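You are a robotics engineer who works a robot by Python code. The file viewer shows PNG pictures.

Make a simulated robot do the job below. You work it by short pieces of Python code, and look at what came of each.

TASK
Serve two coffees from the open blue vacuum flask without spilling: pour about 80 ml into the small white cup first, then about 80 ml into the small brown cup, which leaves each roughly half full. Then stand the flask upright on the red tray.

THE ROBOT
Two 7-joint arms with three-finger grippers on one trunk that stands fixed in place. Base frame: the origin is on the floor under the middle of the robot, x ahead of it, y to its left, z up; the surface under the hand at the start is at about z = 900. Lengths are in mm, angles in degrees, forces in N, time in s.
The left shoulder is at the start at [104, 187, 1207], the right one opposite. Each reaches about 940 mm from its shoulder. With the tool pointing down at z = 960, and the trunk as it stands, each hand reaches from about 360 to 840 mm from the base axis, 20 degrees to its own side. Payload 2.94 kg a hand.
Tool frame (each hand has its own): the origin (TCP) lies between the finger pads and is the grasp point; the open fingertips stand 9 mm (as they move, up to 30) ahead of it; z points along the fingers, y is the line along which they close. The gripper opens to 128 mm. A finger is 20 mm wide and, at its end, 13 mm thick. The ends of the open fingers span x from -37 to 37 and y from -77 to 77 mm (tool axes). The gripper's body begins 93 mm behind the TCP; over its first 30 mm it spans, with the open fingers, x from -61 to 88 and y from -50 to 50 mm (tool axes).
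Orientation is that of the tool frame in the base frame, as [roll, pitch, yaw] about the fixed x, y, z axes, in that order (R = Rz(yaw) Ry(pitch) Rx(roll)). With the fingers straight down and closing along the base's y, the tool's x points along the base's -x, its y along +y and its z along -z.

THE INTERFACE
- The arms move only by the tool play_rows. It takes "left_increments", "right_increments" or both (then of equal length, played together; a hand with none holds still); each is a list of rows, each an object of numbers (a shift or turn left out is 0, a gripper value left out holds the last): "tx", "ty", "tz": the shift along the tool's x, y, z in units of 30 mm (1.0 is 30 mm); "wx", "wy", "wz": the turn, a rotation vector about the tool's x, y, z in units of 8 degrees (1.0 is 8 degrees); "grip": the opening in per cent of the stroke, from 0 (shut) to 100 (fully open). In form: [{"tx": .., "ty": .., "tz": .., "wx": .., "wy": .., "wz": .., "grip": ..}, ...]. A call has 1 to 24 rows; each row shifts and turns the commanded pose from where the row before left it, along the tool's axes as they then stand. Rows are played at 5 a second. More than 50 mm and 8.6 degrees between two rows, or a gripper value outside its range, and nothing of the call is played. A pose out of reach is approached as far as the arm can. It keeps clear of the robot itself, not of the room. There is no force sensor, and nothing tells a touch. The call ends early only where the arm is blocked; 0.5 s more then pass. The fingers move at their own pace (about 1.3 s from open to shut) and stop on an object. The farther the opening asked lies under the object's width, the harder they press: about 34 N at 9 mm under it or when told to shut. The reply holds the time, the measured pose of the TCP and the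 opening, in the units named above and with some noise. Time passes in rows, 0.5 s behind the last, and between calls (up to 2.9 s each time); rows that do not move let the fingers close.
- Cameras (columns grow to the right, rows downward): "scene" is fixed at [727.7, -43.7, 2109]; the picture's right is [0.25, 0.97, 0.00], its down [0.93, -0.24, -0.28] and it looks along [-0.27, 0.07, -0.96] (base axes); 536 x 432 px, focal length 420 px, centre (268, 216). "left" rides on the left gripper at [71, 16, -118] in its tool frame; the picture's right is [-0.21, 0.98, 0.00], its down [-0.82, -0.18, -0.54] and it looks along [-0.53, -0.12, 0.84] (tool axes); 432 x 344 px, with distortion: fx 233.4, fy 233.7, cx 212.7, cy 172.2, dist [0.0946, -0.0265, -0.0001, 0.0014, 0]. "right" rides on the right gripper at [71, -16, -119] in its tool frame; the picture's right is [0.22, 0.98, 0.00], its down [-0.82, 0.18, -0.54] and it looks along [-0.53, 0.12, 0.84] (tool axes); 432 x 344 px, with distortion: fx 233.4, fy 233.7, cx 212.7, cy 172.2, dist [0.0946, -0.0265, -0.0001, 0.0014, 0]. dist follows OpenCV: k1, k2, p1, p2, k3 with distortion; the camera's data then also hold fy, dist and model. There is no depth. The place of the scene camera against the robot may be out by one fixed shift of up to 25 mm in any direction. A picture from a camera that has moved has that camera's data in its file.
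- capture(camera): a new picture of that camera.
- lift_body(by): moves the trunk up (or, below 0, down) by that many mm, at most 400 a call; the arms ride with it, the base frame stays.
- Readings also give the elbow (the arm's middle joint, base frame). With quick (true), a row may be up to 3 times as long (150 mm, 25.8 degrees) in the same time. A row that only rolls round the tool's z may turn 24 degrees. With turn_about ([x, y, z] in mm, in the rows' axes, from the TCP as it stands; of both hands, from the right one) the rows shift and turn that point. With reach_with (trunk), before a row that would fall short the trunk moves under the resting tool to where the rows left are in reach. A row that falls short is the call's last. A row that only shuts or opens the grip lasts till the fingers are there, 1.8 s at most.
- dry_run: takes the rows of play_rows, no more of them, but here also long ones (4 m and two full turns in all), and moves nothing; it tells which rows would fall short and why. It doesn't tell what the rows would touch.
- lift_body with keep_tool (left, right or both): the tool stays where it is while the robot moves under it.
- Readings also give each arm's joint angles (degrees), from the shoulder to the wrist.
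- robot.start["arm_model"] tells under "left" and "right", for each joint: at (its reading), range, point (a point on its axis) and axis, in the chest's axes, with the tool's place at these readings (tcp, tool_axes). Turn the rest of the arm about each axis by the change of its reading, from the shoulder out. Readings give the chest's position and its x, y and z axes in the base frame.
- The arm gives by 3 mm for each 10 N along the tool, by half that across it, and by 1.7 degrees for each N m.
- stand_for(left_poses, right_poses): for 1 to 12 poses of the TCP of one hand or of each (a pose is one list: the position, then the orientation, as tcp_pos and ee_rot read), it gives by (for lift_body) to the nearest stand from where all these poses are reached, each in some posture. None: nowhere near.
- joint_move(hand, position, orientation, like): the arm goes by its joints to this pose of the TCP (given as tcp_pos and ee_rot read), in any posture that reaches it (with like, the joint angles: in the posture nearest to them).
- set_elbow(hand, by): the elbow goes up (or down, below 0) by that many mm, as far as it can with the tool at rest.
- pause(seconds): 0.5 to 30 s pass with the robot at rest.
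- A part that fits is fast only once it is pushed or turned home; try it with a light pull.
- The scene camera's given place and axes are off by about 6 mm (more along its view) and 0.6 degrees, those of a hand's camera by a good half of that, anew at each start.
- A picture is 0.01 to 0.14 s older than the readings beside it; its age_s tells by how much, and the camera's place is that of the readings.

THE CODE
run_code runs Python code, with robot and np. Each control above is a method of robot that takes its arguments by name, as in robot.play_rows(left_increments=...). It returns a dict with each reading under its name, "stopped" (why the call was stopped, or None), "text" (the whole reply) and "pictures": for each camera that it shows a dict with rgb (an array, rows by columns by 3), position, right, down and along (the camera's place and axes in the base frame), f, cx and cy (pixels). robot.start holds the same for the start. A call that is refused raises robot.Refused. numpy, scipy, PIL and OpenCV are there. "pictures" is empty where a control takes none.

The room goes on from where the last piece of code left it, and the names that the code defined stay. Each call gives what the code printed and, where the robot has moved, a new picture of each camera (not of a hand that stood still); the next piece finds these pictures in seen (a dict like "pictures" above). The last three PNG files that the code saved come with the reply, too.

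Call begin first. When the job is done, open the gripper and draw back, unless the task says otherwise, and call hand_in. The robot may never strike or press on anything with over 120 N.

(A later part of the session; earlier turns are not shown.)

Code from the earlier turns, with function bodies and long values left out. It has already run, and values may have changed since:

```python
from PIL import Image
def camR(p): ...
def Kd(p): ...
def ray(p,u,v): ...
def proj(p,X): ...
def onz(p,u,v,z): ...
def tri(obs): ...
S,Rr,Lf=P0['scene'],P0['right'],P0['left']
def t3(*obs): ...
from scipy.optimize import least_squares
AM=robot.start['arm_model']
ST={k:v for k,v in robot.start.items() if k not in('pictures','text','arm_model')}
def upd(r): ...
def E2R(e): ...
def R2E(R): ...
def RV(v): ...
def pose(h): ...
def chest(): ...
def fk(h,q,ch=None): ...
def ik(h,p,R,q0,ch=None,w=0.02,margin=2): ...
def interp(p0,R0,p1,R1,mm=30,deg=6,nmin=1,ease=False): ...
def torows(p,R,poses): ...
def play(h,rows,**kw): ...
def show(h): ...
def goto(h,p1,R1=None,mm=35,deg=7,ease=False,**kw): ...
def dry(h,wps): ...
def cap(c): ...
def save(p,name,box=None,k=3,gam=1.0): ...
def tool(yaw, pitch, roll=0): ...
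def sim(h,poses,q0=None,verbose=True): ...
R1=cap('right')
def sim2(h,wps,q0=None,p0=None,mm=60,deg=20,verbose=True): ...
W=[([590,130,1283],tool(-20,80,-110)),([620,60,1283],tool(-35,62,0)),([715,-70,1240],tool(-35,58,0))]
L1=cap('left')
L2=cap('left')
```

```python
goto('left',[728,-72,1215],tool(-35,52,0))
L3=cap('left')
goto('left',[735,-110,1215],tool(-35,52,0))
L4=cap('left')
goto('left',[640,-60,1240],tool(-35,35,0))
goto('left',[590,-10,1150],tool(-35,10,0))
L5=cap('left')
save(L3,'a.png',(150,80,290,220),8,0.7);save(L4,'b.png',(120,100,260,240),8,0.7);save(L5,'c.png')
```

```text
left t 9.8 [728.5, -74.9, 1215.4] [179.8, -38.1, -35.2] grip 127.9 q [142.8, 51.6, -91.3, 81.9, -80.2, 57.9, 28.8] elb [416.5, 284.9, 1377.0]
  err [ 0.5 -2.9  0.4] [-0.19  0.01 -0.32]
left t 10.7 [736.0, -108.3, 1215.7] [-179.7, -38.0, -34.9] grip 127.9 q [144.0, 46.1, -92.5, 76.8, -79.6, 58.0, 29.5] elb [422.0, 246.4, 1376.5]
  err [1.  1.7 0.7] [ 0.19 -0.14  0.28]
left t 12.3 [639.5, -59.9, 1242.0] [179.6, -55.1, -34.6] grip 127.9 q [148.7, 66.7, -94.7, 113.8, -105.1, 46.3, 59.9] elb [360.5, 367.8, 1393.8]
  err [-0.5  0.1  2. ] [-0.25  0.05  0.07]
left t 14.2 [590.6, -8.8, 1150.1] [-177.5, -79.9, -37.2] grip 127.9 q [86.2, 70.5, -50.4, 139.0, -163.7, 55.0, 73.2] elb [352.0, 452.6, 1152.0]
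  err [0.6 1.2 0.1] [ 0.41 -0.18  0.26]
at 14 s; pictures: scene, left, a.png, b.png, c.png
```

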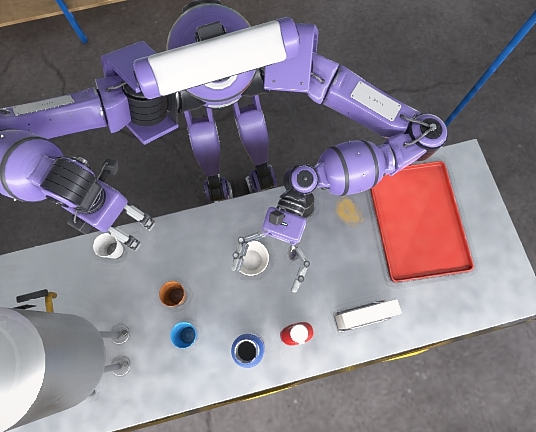

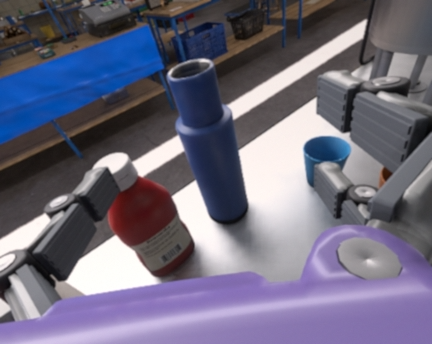

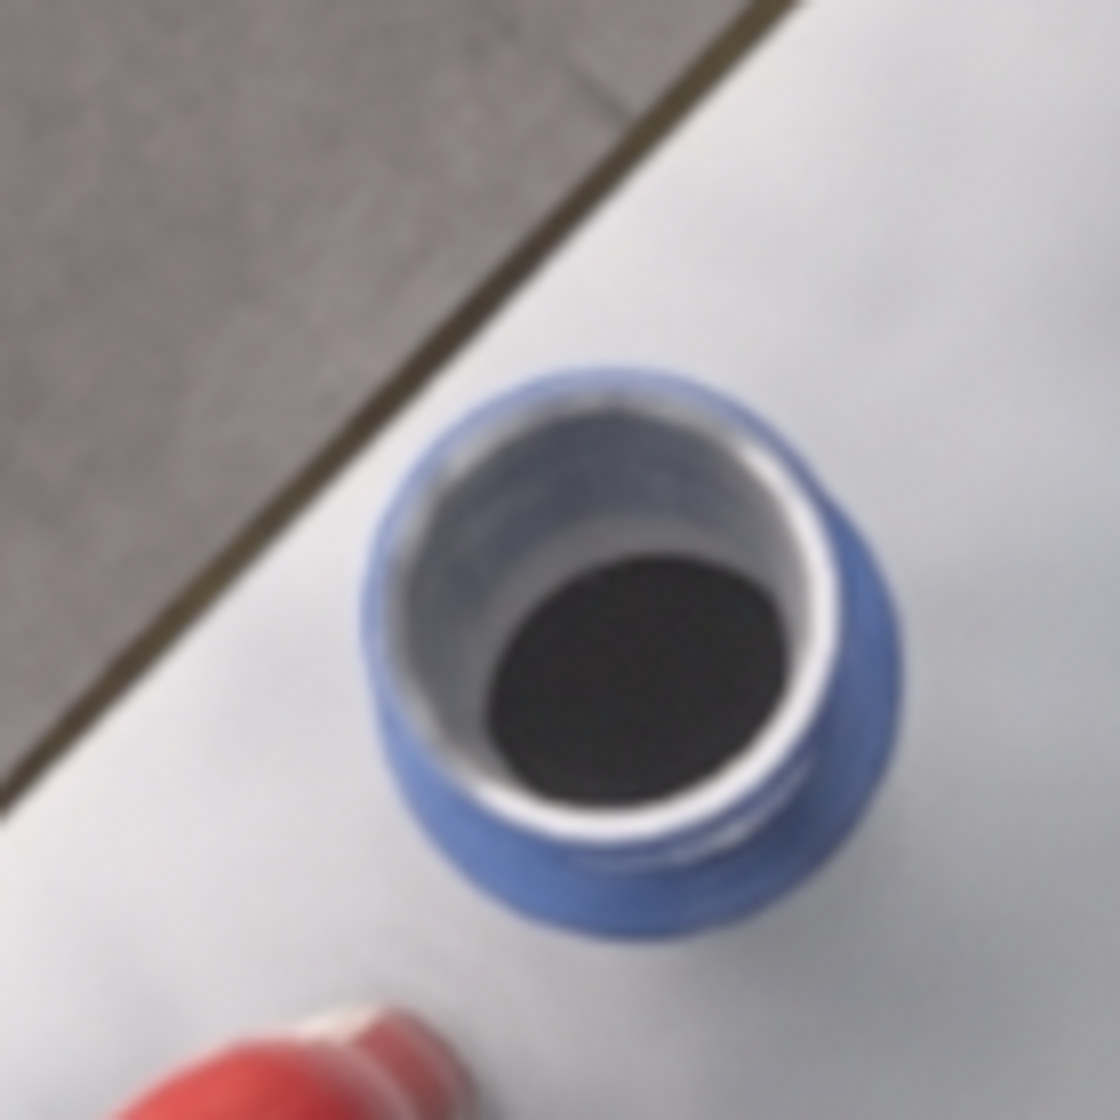

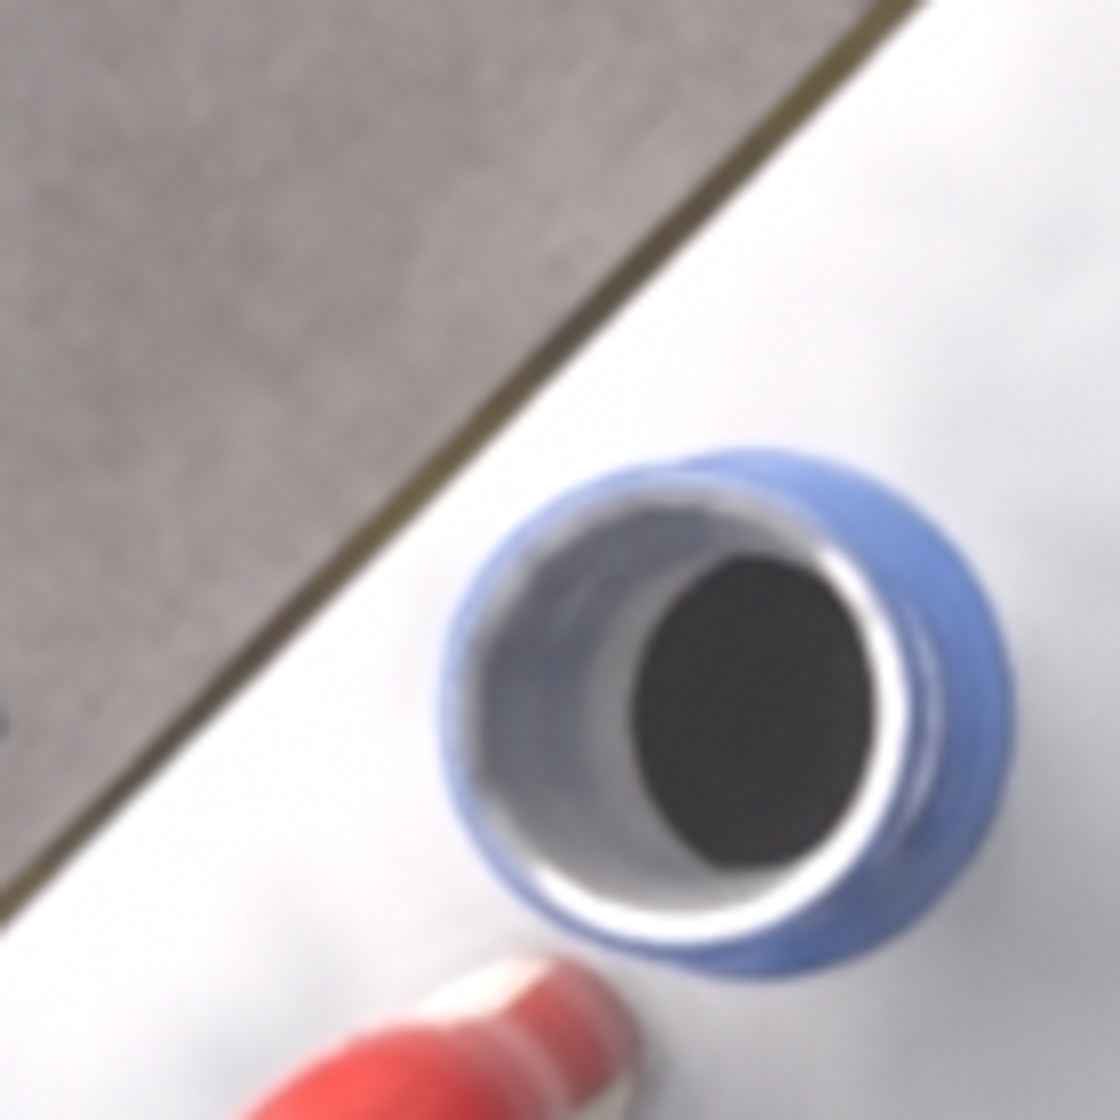

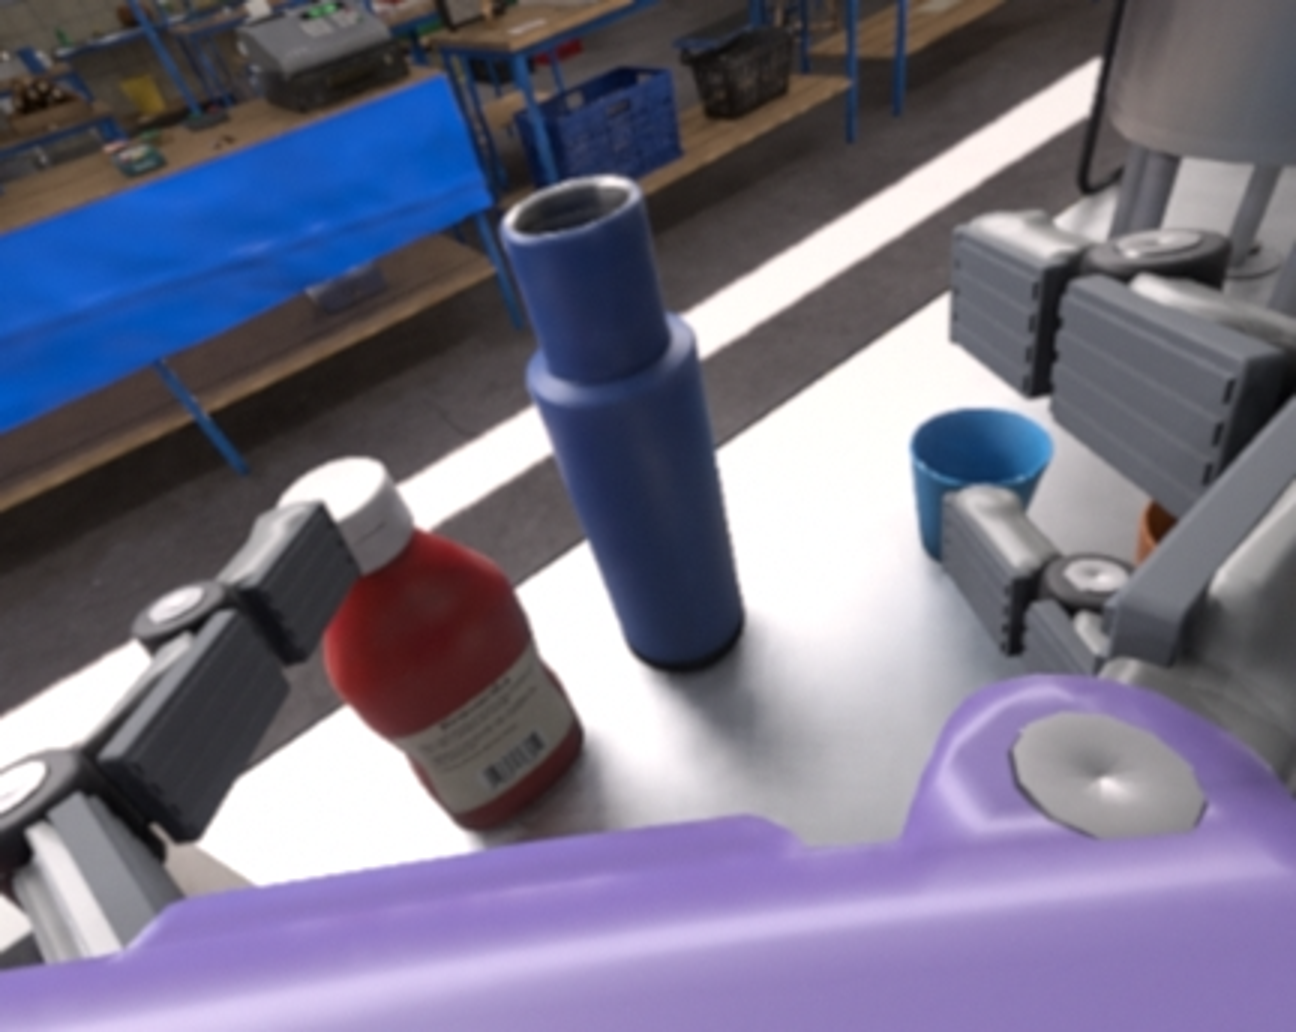

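```python
def px(pts,k,o=(0,0)): return [((u+.5)/k-.5+o[0],(v+.5)/k-.5+o[1]) for u,v in pts]
def fitc(obs,x0,fix={}):
    # horizontal circle x,y,z,r
    free=[i for i in range(4) if i not in fix]
    def full(x):
        a=np.zeros(4);a[free]=x
        for i,v in fix.items(): a[i]=v
        return a
    th=np.linspace(0,2*np.pi,720)
    def f(x):
        a=full(x);C=np.c_[a[0]+a[3]*np.cos(th),a[1]+a[3]*np.sin(th),0*th+a[2]];res=[]
        for p,pts in obs:
            uv=proj(p,C)
            for q in pts:
                d=np.linalg.norm(uv-q,axis=1);i=min(d.argmin(),718);t=uv[i+1]-uv[i];t/=np.linalg.norm(t)
                res.append(t[0]*(q[1]-uv[i][1])-t[1]*(q[0]-uv[i][0]))
        return np.array(res)
    s=least_squares(f,np.array(x0,float)[free],diff_step=1e-4)
    return full(s.x),round(float(np.sqrt(np.mean(s.fun**2))),2)
rim=[(L3,px([(400,620),(600,405),(808,610),(610,808),(455,480),(750,460),(750,750),(470,775)],8,(150,80))),
(L4,px([(478,710),(680,503),(875,710),(680,912),(535,570),(820,565),(820,850),(545,865)],8,(120,100))),
(L2,px([(568,375),(637,305),(706,375),(637,446)],3)),(L5,px([(512,222),(570,190),(630,190),(575,228)],3))]
a,e=fitc(rim,[735,-85,1152,20]);print('inner rim',a,e)
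print('inner rim top views',fitc(rim[:3],[735,-85,1152,20]))
FL=a.copy()
print('outer',fitc([(L3,px([(362,620),(610,366)],8,(150,80))),(L4,px([(438,710)],8,(120,100)))],a,{0:a[0],1:a[1],2:a[2]}))
liq=[(L3,px([(487,715),(520,610),(580,568),(660,553),(740,575),(785,630),(510,785)],8,(150,80))),
(L4,px([(632,715),(660,610),(740,553),(660,820),(720,868)],8,(120,100))),(L2,px([(604,412),(625,375),(670,359),(700,370),(613,440)],3))]
print('liq',fitc(liq,[735,-85,1020,30]),fitc(liq,[735,-85,1020,30],{0:a[0],1:a[1]}))
sh=[(L3,px([(903,670),(640,941),(850,840),(470,875)],8,(150,80))),(L4,px([(1016,715),(760,448),(760,982),(940,530),(940,900)],8,(120,100))),(L5,px([(527,378),(600,408),(695,335)],3)),(L1,px([(634,35),(715,130),(808,20)],3))]
print('shoulder',fitc(sh,[735,-85,1090,36]))
bs=[(L5,px([(640,660),(685,673),(730,655),(745,620)],3)),(L1,px([(680,240),(715,253),(750,238)],3))]
print('base',fitc(bs,[735,-85,900,36],{0:a[0],1:a[1],3:36}))
def circ(c,n=90): 
    th=np.linspace(0,2*np.pi,n);return np.c_[c[0]+c[3]*np.cos(th),c[1]+c[3]*np.sin(th),0*th+c[2]]
from PIL import ImageDraw
def over(p,curves,name,box=None,k=3,gam=1.0):
    a=p['rgb']
    if gam!=1: a=(255*(a/255.)**gam).astype(np.uint8)
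    im=Image.fromarray(a);box=box or (0,0,im.width,im.height);im=im.crop(box);im=im.resize((im.width*k,im.height*k),Image.BICUBIC);d=ImageDraw.Draw(im)
    cols=['lime','red','yellow','cyan','magenta']
    for i,C in enumerate(curves):
        uv=(proj(p,C)-np.array(box[:2])+.5)*k
        if len(uv)==1: d.ellipse([uv[0,0]-3,uv[0,1]-3,uv[0,0]+3,uv[0,1]+3],outline=cols[i%5])
        else: d.line([tuple(x) for x in uv],fill=cols[i%5],width=1)
    if name: im.save(name)
    return im
```

```text
inner rim [ 740.07  -88.31 1152.04   21.98] 1.13
inner rim top views (array([ 739.87,  -88.17, 1153.94,   21.74]), 1.07)
outer (array([ 740.07,  -88.31, 1152.04,   26.97]), 0.92)
liq (array([ 740.96,  -87.48, 1040.04,   27.18]), 0.82) (array([ 740.07,  -88.31, 1044.86,   26.91]), 0.96)
shoulder (array([ 739.57,  -88.42, 1089.17,   36.73]), 0.8)
base (array([740.07, -88.31, 901.2 ,  36.  ]), 0.87)
at 14 s; pictures: none, as the robot has not moved
```

```python
def campose(h,C,Rt):
    off=np.array([71,16,-118.]) if h=='left' else np.array([71,-16,-119.])
    return np.array(C,float)-Rt@off
def settle(t=0.5): upd(robot.pause(seconds=t))
goto('left',[600,120,1200],tool(-35,25,0))
W=[([380,-390,1080],tool(-60,82,180))]
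sim2('right',W)
W2=[([490,-250,1090],tool(-10,82,180))]
sim2('right',W+W2);
```

```text
left t 15.6 [598.8, 121.1, 1198.4] [178.9, -65.0, -34.5] grip 127.9 q [95.6, 98.6, -50.0, 132.3, -112.1, 36.5, 45.6] elb [233.4, 523.5, 1273.0]
  err [-1.2  1.1 -1.6] [-0.38  0.26 -0.5 ]
[ 387. -331. 1161.] [128. 114. -71. 128. -63. 103. -84.] 0.0 0.0 elb [ 137. -537. 1309.]
[ 383. -360. 1120.] [124. 120. -75. 132. -70.  98. -84.] 0.0 0.0 elb [ 104. -541. 1303.]
[ 380. -390. 1080.] [120. 124. -80. 134. -77.  92. -83.] 0.0 0.0 elb [  78. -540. 1301.]
[ 387. -331. 1161.] [128. 114. -71. 128. -63. 103. -84.] 0.0 0.0 elb [ 137. -537. 1309.]
[ 383. -360. 1120.] [124. 120. -75. 132. -70.  98. -84.] 0.0 0.0 elb [ 104. -541. 1303.]
[ 380. -390. 1080.] [120. 124. -80. 134. -77.  92. -83.] 0.0 0.0 elb [  78. -540. 1301.]
[ 417. -343. 1083.] [122. 115. -79. 133. -77.  90. -91.] 0.0 0.0 elb [ 136. -539. 1304.]
[ 453. -297. 1087.] [ 122.  106.  -78.  130.  -77.   89. -101.] 0.0 0.0 elb [ 194. -528. 1307.]
[ 490. -250. 1090.] [ 123.   97.  -77.  125.  -77.   88. -113.] 0.0 0.0 elb [ 248. -508. 1308.]
at 16 s; pictures: scene, left
```

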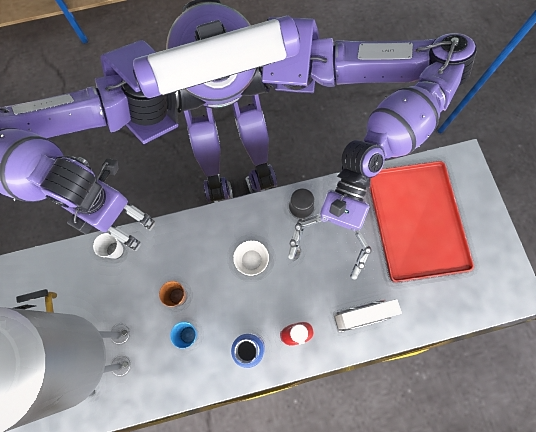

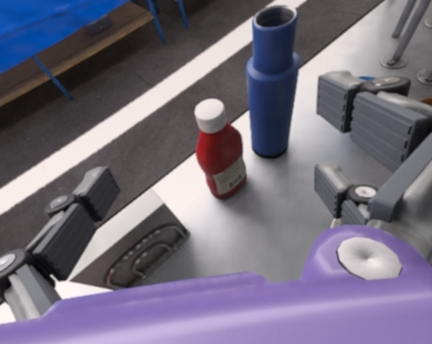

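```python
L6=cap('left')
goto('right',[385,-405,1080],tool(-60,88,180));settle();R2=cap('right')
goto('right',[400,-330,1080],tool(-60,80,180));settle();R3=cap('right')
goto('right',[470,-270,1085],tool(0,80,180));settle();R4=cap('right')
goto('right',[550,-255,1085],tool(0,88,180));settle();R5=cap('right')
def crop(p,X,half=60,k=5,gam=0.7,curves=[]):
    u,v=proj(p,X)[0];u=int(round(u));v=int(round(v));box=(u-half,v-half,u+half,v+half)
    return over(p,curves,None,box,k,gam),box
def mosaic(ims,name,nc=2):
    w=max(i.width for i in ims);h=max(i.height for i in ims);nr=(len(ims)+nc-1)//nc
    M=Image.new('RGB',(w*nc,h*nr))
    for i,im in enumerate(ims): M.paste(im,((i%nc)*w,(i//nc)*h))
    M.save(name)
WC=np.array([374,-413,960.]);BC=np.array([543,-257,960.])
cs=[crop(p,X) for p,X in((R2,WC),(R3,WC),(R4,BC),(R5,BC))];print([c[1] for c in cs])
mosaic([c[0] for c in cs],'a.png')
```

```text
right t 17.1 [384.0, -405.4, 1074.9] [-179.8, 1.7, 120.4] grip 128.0 q [119.9, 125.0, -81.5, 127.6, -72.5, 91.4, -90.8] elb [75.7, -540.2, 1295.2]
  err [-1.  -0.4 -5.1] [0.16 0.32 0.39]
right t 18.7 [398.9, -331.9, 1084.2] [180.0, 10.2, 119.9] grip 128.0 q [120.1, 114.0, -74.1, 136.9, -76.5, 94.3, -69.4] elb [143.4, -535.7, 1303.8]
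  err [-1.1 -1.9  4.2] [-0.17 -0.1  -0.1 ]
right t 21.4 [472.1, -268.0, 1084.1] [179.7, 9.7, -179.8] grip 128.0 q [121.5, 103.3, -76.5, 129.4, -77.3, 84.8, -126.0] elb [212.7, -525.6, 1303.8]
  err [ 2.1  2.  -0.9] [0.3  0.3  0.25]
right t 23.0 [547.5, -253.4, 1086.1] [-179.7, 2.2, -179.8] grip 128.0 q [123.2, 88.8, -79.8, 109.6, -74.6, 91.2, -131.6] elb [294.2, -485.4, 1301.7]
  err [-2.5  1.6  1.1] [-0.3  -0.2   0.19]
[(142, 40, 262, 160), (91, 61, 211, 181), (152, 85, 272, 205), (153, 34, 273, 154)]
at 24 s; pictures: scene, right, a.png
```

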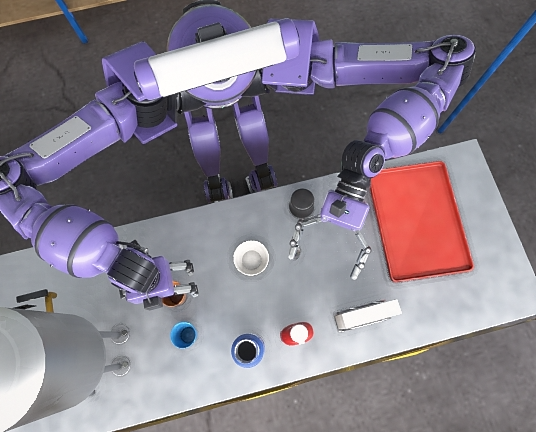

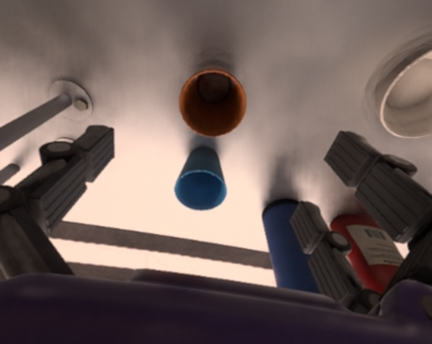

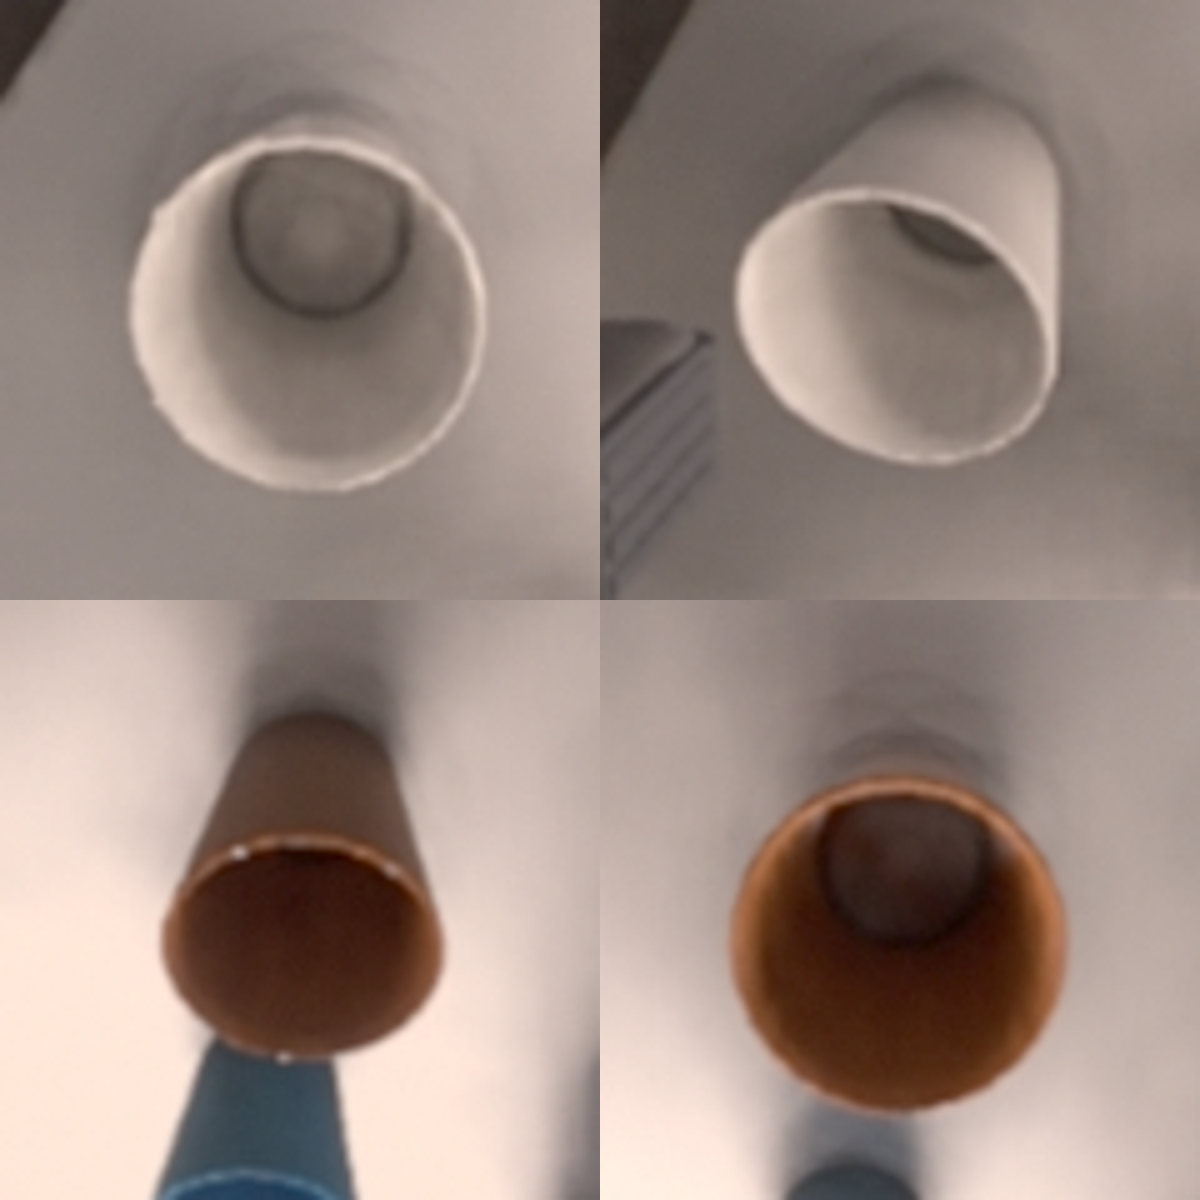

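```python
b2,b3,b4,b5=[c[1][:2] for c in cs]
def sub(pts,o): return [(u-o[0],v-o[1]) for u,v in pts]
wr=[(R2,px([(130,310),(305,135),(488,315),(315,492),(185,182),(432,190),(440,437),(180,432)],5,b2)),
(R3,px(sub([(735,292),(860,187),(1057,355),(930,465),(775,208),(985,228),(790,408),(1025,425)],(600,0)),5,b3)),
(R1,px([(378,328),(440,270),(517,335),(462,408)],3))]
a,e=fitc(wr,[374,-413,980,32]);print('white rim outer',a,e);Wr=a
print('w/o R1',fitc(wr[:2],a))
wb=[(R2,px([(237,220),(325,317),(407,225),(262,285),(385,288),(252,172)],5,b2)),(R3,px(sub([(893,212),(930,247),(975,263)],(600,0)),5,b3)),(R1,px([(440,295),(455,325),(485,337)],3))]
print('white inner bottom',fitc(wb,[374,-413,905,22]),fitc(wb,[374,-413,905,22],{0:a[0],1:a[1]}))
print('white outer bottom',fitc([(R3,px(sub([(945,78),(1020,115),(1055,175),(890,100)],(600,0)),5,b3)),(R1,px([(470,252),(505,272),(520,305)],3))],[374,-413,900,24],{0:a[0],1:a[1]}))
br=[(R4,px(sub([(162,940),(300,832),(445,945),(300,1060),(200,868),(405,868),(205,1025),(400,1030)],(0,600)),5,b4)),
(R5,px(sub([(730,945),(900,775),(1068,940),(895,1112),(780,825),(1018,825),(778,1062),(1015,1062)],(600,600)),5,b5)),
(R1,px([(803,455),(860,406),(928,455),(865,512)],3)),(Rr,px([(487,382),(540,333),(592,385),(542,436)],3))]
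a,e=fitc(br,[543,-257,980,32]);print('brown rim outer',a,e);Br=a
print('first two',fitc(br[:2],a))
bb=[(R5,px(sub([(822,860),(905,945),(987,860),(848,920),(962,920)],(600,600)),5,b5))]
print('brown inner bottom',fitc(bb,[543,-257,905,22],{0:a[0],1:a[1]}))
print('brown outer bottom',fitc([(R4,px(sub([(315,712),(260,733),(372,735)],(0,600)),5,b4)),(R1,px([(835,370),(808,385),(865,380)],3))],[543,-257,900,24],{0:a[0],1:a[1],3:24}))
show('right')
for i in range(3):
    play('right',[{}]);show('right')
```

```text
white rim outer [ 377.08 -413.29  969.87   34.23] 0.93
w/o R1 (array([ 376.94, -413.53,  970.34,   34.09]), 0.34)
white inner bottom (array([ 377.27, -412.78,  898.62,   20.45]), 0.66) (array([ 377.08, -413.29,  897.95,   20.39]), 0.7)
white outer bottom (array([ 377.08, -413.29,  898.9 ,   27.33]), 1.06)
brown rim outer [ 551.08 -255.75  970.72   33.58] 0.88
first two (array([ 551.35, -255.63,  970.31,   33.59]), 0.46)
brown inner bottom (array([ 551.08, -255.75,  901.65,   20.39]), 0.09)
brown outer bottom (array([ 551.08, -255.75,  898.45,   24.  ]), 1.08)
right t 23.5 [547.7, -253.4, 1086.1] [-179.7, 2.3, -179.8] grip 128.0 q [123.2, 88.9, -79.8, 109.7, -74.7, 91.1, -131.6] elb [293.2, -485.8, 1298.7]
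right t 23.8 [547.9, -253.3, 1086.0] [-179.7, 2.3, -179.8] grip 128.0 q [123.2, 88.9, -79.8, 109.7, -74.7, 91.1, -131.6] elb [293.2, -485.8, 1298.7]
right t 24.1 [547.8, -253.3, 1086.0] [-179.7, 2.3, -179.8] grip 128.0 q [123.2, 88.9, -79.8, 109.7, -74.7, 91.1, -131.6] elb [293.2, -485.8, 1298.7]
right t 24.4 [547.8, -253.3, 1086.0] [-179.7, 2.3, -179.8] grip 128.0 q [123.2, 88.9, -79.8, 109.7, -74.7, 91.1, -131.6] elb [293.2, -485.8, 1298.7]
at 24 s; pictures: scene
```

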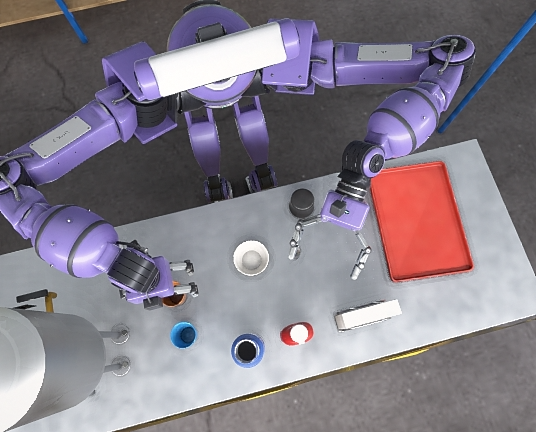

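```python
print(ST['chest position'],ST['chest axes'],ST['trunk travel left (down, up)'])
rg=np.array(AM['right']['range'])
def marg(q): return np.min(np.minimum(q-rg[:,0],rg[:,1]-q))
HG=1040;PG=15
def Fpose(lip,phi,th,psi):
    # flask frame: z axis (to mouth), origin at mouth centre. psi: spin; 0 => flask x (= grasp approach direction) is the pouring side
    Rf=RV([0,0,phi])@RV([0,th,0])
    o=np.array(lip,float)-Rf@np.array([22,0,0.])
    return o,Rf@RV([0,0,-psi])
def T_from_F(o,Rf,hg=None,pg=None):
    hg=HG if hg is None else hg;pg=PG if pg is None else pg
    return o+Rf@np.array([0,0,hg-1152.]),Rf@tool(0,pg,0)
seeds=[[90,70,-50,120,-110,40,50],[140,70,-80,100,-80,50,30],[60,40,-30,100,-90,30,90],[100,100,-60,120,-60,50,-30]]
def best(h,p,R):
    res=[ik(h,p,R,s) for s in seeds];res=[r for r in res if r[1]<1 and r[2]<0.5]
    return sorted(res,key=lambda r:-marg(r[0]))
for yaw in(0,15,30):
    p,R=np.array([740,-88,HG]),tool(yaw,PG,0)
    for r in best('right',p,R): print('grasp',yaw,r[0].round(0),marg(r[0]).round(0),fk('right',r[0])[2][[3,5]].round(0).tolist())
for yaw in(45,60,75):
    p,R=np.array([520,430,HG+5]),tool(yaw,PG,0)
    for r in best('right',p,R): print('place',yaw,r[0].round(0),marg(r[0]).round(0),fk('right',r[0])[2][[3,5]].round(0).tolist())
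for nm,c,phis in(('W',[377,-413,995],(30,60,90,120)),('B',[551,-256,995],(-30,0,30,60))):
  for phi in phis:
    for psi in(0,30,60,90):
        p,R=T_from_F(*Fpose(c,phi,82,psi));b=best('right',p,R)
        if b: r=b[0];print(nm,phi,psi,r[0].round(0),marg(r[0]).round(0),p.round(0),fk('right',r[0])[2][[3,5]].round(0).tolist())
```

```text
[57.0, 0.2, 1190.8] [[0.8752, 0.0, -0.4837], [0.0, 1.0, 0.0], [0.4837, 0.0, 0.8752]] [-400.0, 147.0]
grasp 30 [  59.   50.  -19.  110. -145.   42.   24.] 19.0 [[308.0, -415.0, 981.0], [541.0, -203.0, 1102.0]]
grasp 30 [  67.   63.  -35.  111. -153.   34.   45.] 11.0 [[321.0, -454.0, 1053.0], [541.0, -203.0, 1102.0]]
grasp 30 [  69.   64.  -39.  111. -154.   33.   49.] 10.0 [[323.0, -458.0, 1067.0], [541.0, -203.0, 1102.0]]
grasp 30 [  71.   66.  -42.  111. -157.   32.   53.] 7.0 [[326.0, -462.0, 1081.0], [541.0, -203.0, 1102.0]]
place 45 [125.   8. -91.  93.  10. -63. -78.] 31.0 [[441.0, -45.0, 1204.0], [358.0, 267.0, 1107.0]]
place 45 [ 151.    1. -115.   92. -162.   55.  136.] 2.0 [[376.0, 21.0, 1336.0], [357.0, 268.0, 1107.0]]
place 45 [ 151.    1. -115.   92. -162.   55.  136.] 2.0 [[376.0, 21.0, 1336.0], [357.0, 268.0, 1107.0]]
place 45 [ 151.    1. -115.   92. -162.   55.  136.] 2.0 [[375.0, 21.0, 1336.0], [357.0, 268.0, 1107.0]]
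place 60 [ 131.   14. -100.   94.    2.  -42.  -68.] 37.0 [[448.0, -71.0, 1250.0], [405.0, 231.0, 1107.0]]
place 60 [ 156.    3. -126.   93.   -6.  -43.  -22.] 14.0 [[368.0, 14.0, 1362.0], [405.0, 231.0, 1107.0]]
place 75 [ 131.   18. -103.   90.  -19.  -22.  -51.] 39.0 [[454.0, -94.0, 1258.0], [461.0, 208.0, 1107.0]]
place 75 [ 144.   13. -119.   89.  -34.  -29.  -19.] 26.0 [[423.0, -50.0, 1321.0], [461.0, 208.0, 1107.0]]
place 75 [  99.   14.  -65.   90. -146.   29.   35.] 18.0 [[441.0, -126.0, 1064.0], [461.0, 208.0, 1107.0]]
place 75 [  99.   15.  -66.   90. -147.   29.   37.] 17.0 [[443.0, -127.0, 1069.0], [461.0, 208.0, 1107.0]]
W 30 0 [114. 141. -94. 134. -80.  86. -14.] 6.0 [ 278. -470. 1001.] [[-23.0, -517.0, 1296.0], [303.0, -455.0, 1237.0]]
W 60 0 [115. 136. -95. 125. -84.  84. -47.] 11.0 [ 320. -512. 1001.] [[4.0, -527.0, 1294.0], [335.0, -487.0, 1237.0]]
W 60 30 [ -48.   69.   72.  142. -116.   77.  -27.] 2.0 [ 320. -512. 1001.] [[-83.0, -530.0, 1223.0], [237.0, -426.0, 1207.0]]
W 90 0 [117. 130. -96. 118. -85.  81. -77.] 17.0 [ 377. -527. 1001.] [[46.0, -538.0, 1291.0], [377.0, -498.0, 1237.0]]
W 90 30 [ -17.   61.   62.  130. -108.   84.  -74.] 14.0 [ 377. -527. 1001.] [[-51.0, -529.0, 1087.0], [262.0, -494.0, 1207.0]]
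W 90 60 [-47.  55.  56. 137.  42. -28. 134.] 7.0 [ 377. -527. 1001.] [[-154.0, -489.0, 1183.0], [178.0, -482.0, 1124.0]]
W 90 90 [-27.  32.  40. 134.  -9.  -9. 162.] 10.0 [ 377. -527. 1001.] [[-184.0, -401.0, 1017.0], [147.0, -466.0, 1010.0]]
W 120 0 [ 119.  123.  -98.  114.  -85.   78. -104.] 24.0 [ 434. -512. 1001.] [[91.0, -543.0, 1289.0], [419.0, -487.0, 1237.0]]
W 120 30 [  12.   56.   55.  117.   75. -103.   69.] 12.0 [ 434. -512. 1001.] [[61.0, -511.0, 991.0], [318.0, -540.0, 1207.0]]
W 120 60 [  2.  42.  60. 119.  88. -73.  61.] 25.0 [ 434. -512. 1001.] [[-26.0, -460.0, 947.0], [239.0, -572.0, 1124.0]]
W 120 90 [  78.  125. -119.  115. -102.  -68.  -74.] 22.0 [ 434. -512. 1001.] [[78.0, -532.0, 1320.0], [204.0, -574.0, 1010.0]]
B -30 0 [ 97.  87. -59. 126. -75.  89.  93.] 18.0 [ 452. -199. 1001.] [[297.0, -499.0, 1235.0], [477.0, -214.0, 1237.0]]
B -30 30 [ 141.   67. -116.  113.  -62.   92.   98.] 23.0 [ 452. -199. 1001.] [[381.0, -379.0, 1349.0], [539.0, -116.0, 1207.0]]
B -30 60 [ 139.   46. -127.   97.  -52.  107.  101.] 8.0 [ 452. -199. 1001.] [[438.0, -265.0, 1334.0], [591.0, -49.0, 1124.0]]
B 0 0 [ 92.  95. -56. 127. -75.  91.  56.] 17.0 [ 437. -256. 1001.] [[255.0, -519.0, 1247.0], [466.0, -256.0, 1237.0]]
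B 0 30 [ 138.   76. -111.  127.  -80.   97.   79.] 17.0 [ 437. -256. 1001.] [[347.0, -428.0, 1336.0], [470.0, -141.0, 1207.0]]
B 0 60 [ 143.   51. -129.  119.  -75.  104.   94.] 11.0 [ 437. -256. 1001.] [[420.0, -291.0, 1358.0], [482.0, -57.0, 1124.0]]
B 0 90 [ 139.   30. -142.  107.  -66.  113.  102.] 2.0 [ 437. -256. 1001.] [[454.0, -174.0, 1310.0], [498.0, -26.0, 1010.0]]
B 30 0 [ 89.  99. -55. 123. -78.  93.  18.] 21.0 [ 452. -313. 1001.] [[231.0, -528.0, 1256.0], [477.0, -299.0, 1237.0]]
B 30 30 [ 104.   90.  -73.  136. -101.  107.   46.] 8.0 [ 452. -313. 1001.] [[287.0, -502.0, 1254.0], [424.0, -197.0, 1207.0]]
B 30 60 [ 135.   68. -122.  139. -109.  113.   79.] 2.0 [ 452. -313. 1001.] [[384.0, -392.0, 1320.0], [392.0, -118.0, 1124.0]]
B 30 90 [  31.  -21.    1.  128. -102.  -71.  150.] 2.0 [ 452. -313. 1001.] [[98.0, -51.0, 844.0], [390.0, -83.0, 1010.0]]
B 60 0 [125. 100. -98. 115. -80.  85. -20.] 29.0 [ 494. -355. 1001.] [[234.0, -517.0, 1296.0], [508.0, -330.0, 1237.0]]
B 60 30 [  67.  100.  -36.  136. -113.   92.    6.] 8.0 [ 494. -355. 1001.] [[210.0, -538.0, 1240.0], [411.0, -268.0, 1207.0]]
B 60 90 [ 23. -19.  15. 141. -53. -42. 122.] 3.0 [ 494. -355. 1001.] [[59.0, -75.0, 835.0], [325.0, -187.0, 1010.0]]
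at 24 s; pictures: none, as the robot has not moved
```

```python
Lt=dict(position=np.array([71,16,-118.]),right=[-0.21,0.98,0],down=[-0.82,-0.18,-0.54],along=[-0.53,-0.12,0.84],f=233.4,fy=233.7,cx=212.7,cy=172.2,dist=[0.0946,-0.0265,-0.0001,0.0014,0])
def ony(p,u,v,y):
    o,r=ray(p,u,v);return o+r*(y-o[1])/r[1]
for q in px([(953,232),(950,340),(1050,265),(1030,395),(1075,280),(1052,410),(1250,365),(1200,505),(945,497),(945,565),(1010,650)],3): print(ony(Lt,*q,64))
for q in px([(322,503),(360,572),(245,590),(300,660),(240,610),(290,685),(100,770),(190,840)],3): print(ony(Lt,*q,-64))
print('cap',t3((L2,448,637),(L5,330,490),(L6,210*3+1,109*3+1),(Lf,490,579)))
for z in (1000,1020,1040): print(z,[onz(S,*q,z).round(0) for q in px([(722,320),(1022,280),(800,412),(930,198)],9,(200,300))])
print('flask in scene',onz(S,*px([(423,460)],9,(200,300))[0],1152))
Kc=np.array([733,32.])
ims=[]
for p in (L5,L6,L1,L2):
    ims.append(over(p,[circ([733,32,z,45]) for z in (905,1020,1050)]+[circ([740,-88,z,37]) for z in (900,1089)],None,(70,0,330,290),2))
mosaic(ims,'a.png')
```

```text
[33.15 64.   16.16]
[13.58 64.   15.73]
[ 35.76  64.   -18.55]
[ 16.17  64.   -16.74]
[ 35.47  64.   -25.06]
[ 16.69  64.   -23.33]
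[ 35.63  64.   -55.04]
[ 19.57  64.   -53.42]
[-22.68  64.    16.38]
[-41.29  64.    15.87]
[-36.64  64.   -16.94]
[ 10.32 -64.     5.08]
[ -7.57 -64.     5.  ]
[ 12.2 -64.  -25.1]
[ -5.49 -64.   -23.56]
[ 10.68 -64.   -28.36]
[ -6.42 -64.   -28.68]
[ 12.72 -64.   -59.96]
[ -4.99 -64.   -57.97]
cap (array([ 730.06,   34.87, 1104.13]), [2.3, 1.6, 1.3, 3.7])
1000 [array([ 723.,  -12., 1000.]), array([ 734.,   73., 1000.]), array([ 753.,    3., 1000.]), array([ 706.,   54., 1000.])]
1020 [array([ 723.,  -12., 1020.]), array([ 734.,   71., 1020.]), array([ 752.,    2., 1020.]), array([ 706.,   53., 1020.])]
1040 [array([ 723.,  -13., 1040.]), array([ 734.,   69., 1040.]), array([ 752.,    1., 1040.]), array([ 706.,   51., 1040.])]
flask in scene [ 737.16  -94.26 1152.  ]
at 24 s; pictures: a.png
```

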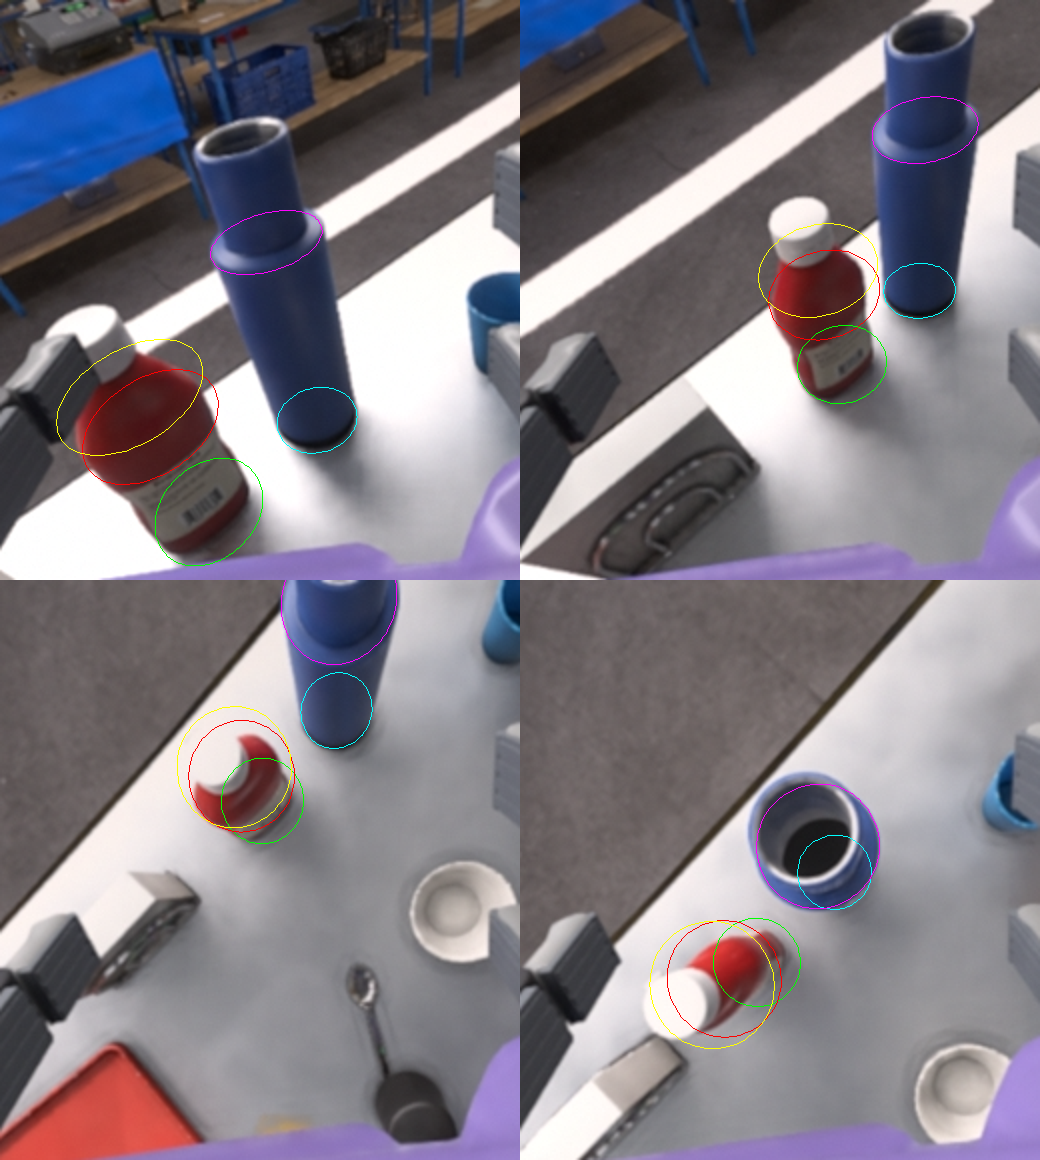

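```python
WR=[([480,-280,1180],tool(0,85,200)),([400,-380,1200],tool(0,80,290)),([330,-560,1200],tool(-40,70,20))]
sim2('right',WR,mm=90,deg=30)
print()
def look(h,C,yaw,pitch,roll=0):
    R=tool(yaw,pitch,roll);return campose(h,C,R),R
VB=look('left',[590,-135,1200],-80,50)
VW=look('left',[425,-290,1200],-90,52)
print(VB[0],VW[0])
sim2('left',[([580,20,1200],tool(-55,45,0)),VB,VW],mm=90);
```

```text
[ 514. -267. 1133.] [ 128.   94.  -77.  114.  -71.   96. -121.] 0.0 0.0 elb [ 262. -499. 1313.]
[ 480. -280. 1180.] [ 132.   99.  -74.  116.  -67.  101. -111.] 0.0 0.0 elb [ 232. -510. 1321.]
[ 460. -305. 1185.] [133. 105. -74. 118. -66. 101. -91.] 0.0 0.0 elb [ 197. -523. 1315.]
[ 440. -330. 1190.] [134. 111. -74. 120. -66. 102. -72.] 0.0 0.0 elb [ 163. -533. 1309.]
[ 420. -355. 1195.] [134. 116. -73. 122. -65. 103. -54.] 0.0 0.0 elb [ 129. -539. 1301.]
[ 400. -380. 1200.] [134. 121. -71. 122. -66. 104. -35.] 0.0 0.0 elb [  98. -542. 1294.]
[ 386. -416. 1200.] [132. 128. -71. 123. -68. 102. -16.] 0.0 0.0 elb [  57. -541. 1284.]
[ 372. -452. 1200.] [131. 133. -70. 122. -70. 101.   3.] 0.0 0.0 elb [  21. -536. 1277.]
[ 358. -488. 1200.] [128. 138. -69. 121. -74.  99.  22.] 0.0 0.0 elb [  -7. -528. 1275.]
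[ 344. -524. 1200.] [126. 141. -69. 120. -77.  99.  42.] 0.0 0.0 elb [ -27. -521. 1277.]
[ 330. -560. 1200.] [123. 143. -69. 117. -79.  98.  63.] 0.0 0.0 elb [ -39. -514. 1282.]

[ 609.48 -153.36 1063.97] [ 441.  -306.7 1063.3]
[ 589.   71. 1200.] [104.  88. -50. 126. -93.  50.  28.] 0.0 0.0 elb [ 292.  497. 1263.]
[ 580.   20. 1200.] [112.  77. -52. 118. -83.  63.  17.] 0.0 0.0 elb [ 352.  451. 1265.]
[ 590.  -38. 1155.] [111.  67. -56. 113. -86.  61.  11.] 0.0 0.0 elb [ 394.  410. 1241.]
[ 600.  -96. 1109.] [110.  57. -59. 106. -86.  60.   2.] 0.0 0.0 elb [ 428.  361. 1215.]
[ 609. -153. 1064.] [109.  47. -62.  95. -85.  60.  -9.] 0.0 0.0 elb [ 453.  303. 1189.]
[ 553. -204. 1064.] [112.  42. -64. 100. -89.  60.  -1.] 0.0 0.0 elb [ 462.  270. 1193.]
[ 497. -256. 1064.] [114.  35. -65. 103. -93.  60.   6.] 0.0 0.0 elb [ 469.  226. 1199.]
[ 441. -307. 1063.] [118.  28. -67. 103. -95.  60.  12.] 0.0 0.0 elb [ 471.  173. 1205.]
at 24 s; pictures: none, as the robot has not moved
```

```python
goto('right',[480,-280,1180],tool(0,85,200),deg=8)
goto('right',[400,-380,1200],tool(0,80,290),deg=8)
goto('right',[340,-600,1220],tool(-20,55,10),deg=8)
VB=look('left',[510,-145,1215],-75,52)
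VW=look('left',[400,-295,1215],-90,54)
goto('left',[520,20,1200],tool(-55,45,0))
goto('left',*VB);settle();L7=cap('left')
```

```text
right t 25.8 [483.3, -282.7, 1181.4] [178.3, 4.7, 159.9] grip 128.0 q [130.7, 98.7, -72.5, 115.4, -67.3, 101.6, -110.9] elb [232.8, -507.8, 1318.1]
  err [ 3.3 -2.7  1.4] [-0.01  0.   -0.03]
right t 28.6 [397.8, -378.4, 1198.6] [170.5, -3.6, 70.1] grip 128.0 q [133.7, 121.2, -71.6, 123.0, -65.5, 103.5, -34.5] elb [94.5, -543.4, 1295.1]
  err [-2.2  1.6 -1.4] [ 0.15 -0.15 -0.19]
right t 31.7 [341.3, -600.0, 1221.3] [-173.1, -34.2, -32.0] grip 128.0 q [156.8, 146.9, -82.9, 113.9, -91.7, 102.0, 25.1] elb [-19.8, -530.3, 1172.0]
  err [1.3 0.  1.3] [0.08 0.18 0.13]
left t 33.1 [517.9, 17.1, 1200.5] [-180.0, -45.0, -54.8] grip 127.9 q [115.6, 82.0, -52.7, 128.4, -82.6, 61.7, 26.3] elb [329.0, 464.7, 1283.1]
  err [-2.1 -2.9  0.5] [ 0.  -0.   0.2]
left t 35.0 [534.1, -156.3, 1075.5] [-179.9, -38.0, -75.2] grip 127.9 q [114.1, 50.5, -64.6, 111.6, -92.3, 60.6, 13.8] elb [447.7, 316.2, 1213.2]
  err [ 4.32  0.69 -2.8 ] [ 0.02 -0.08 -0.14]
at 36 s; pictures: scene, right, left
```

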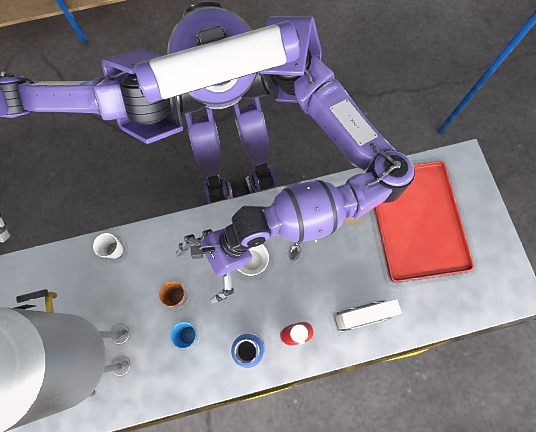

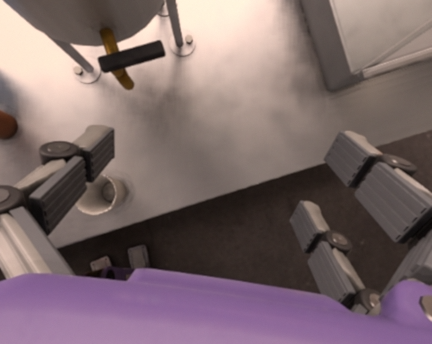

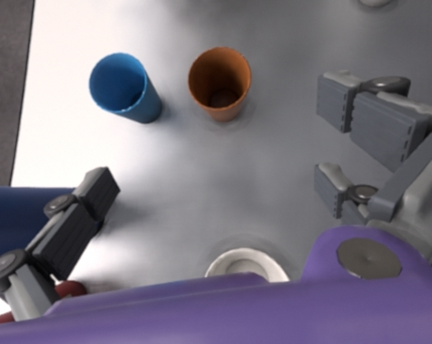

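```python
R6=cap('right')
goto('left',*look('left',[540,-235,1205],-75,56));settle();L8=cap('left')
goto('left',*VW);settle();L9=cap('left')
goto('left',*look('left',[385,-385,1200],-90,58));settle();L10=cap('left')
goto('left',*look('left',[430,-170,1130],-80,25));settle();L11=cap('left')
cs=[crop(p,X,50,6) for p,X in((L7,BC+[8,0,0]),(L8,BC+[8,0,0]),(L9,WC),(L10,WC))];bx=[c[1][:2] for c in cs];print(bx)
mosaic([c[0] for c in cs],'a.png');save(L11,'b.png',gam=0.8);save(R6,'c.png',gam=0.8)
```

```text
left t 36.7 [556.6, -238.8, 1066.1] [-179.9, -34.1, -74.8] grip 127.9 q [118.3, 35.7, -68.2, 95.7, -93.3, 63.4, 12.7] elb [465.5, 222.4, 1222.6]
  err [-0.7  -1.06 -1.37] [-0.07 -0.11  0.26]
left t 38.6 [417.4, -303.8, 1078.7] [-179.9, -35.9, -89.9] grip 127.9 q [121.5, 27.9, -67.5, 105.0, -93.4, 61.8, 16.2] elb [467.6, 165.2, 1231.3]
  err [1.4  3.12 0.9 ] [ 0.1  -0.08  0.16]
left t 40.3 [399.8, -386.4, 1062.7] [-179.6, -32.1, -90.7] grip 127.9 q [126.3, 13.3, -69.9, 89.5, -93.3, 63.7, 14.9] elb [452.1, 71.2, 1236.7]
  err [-1.2   0.92  0.39] [-0.1  -0.34 -0.49]
left t 42.3 [458.9, -243.6, 1015.5] [180.0, -64.8, -79.6] grip 127.9 q [94.0, 42.4, -67.0, 122.3, -133.9, 36.3, 32.2] elb [435.3, 304.7, 1087.2]
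  err [-0.22 -0.61 -0.28] [0.2  0.04 0.4 ]
[(170, 36), (181, 103), (200, 20), (196, 88)]
at 43 s; pictures: scene, left, a.png, b.png, c.png
```

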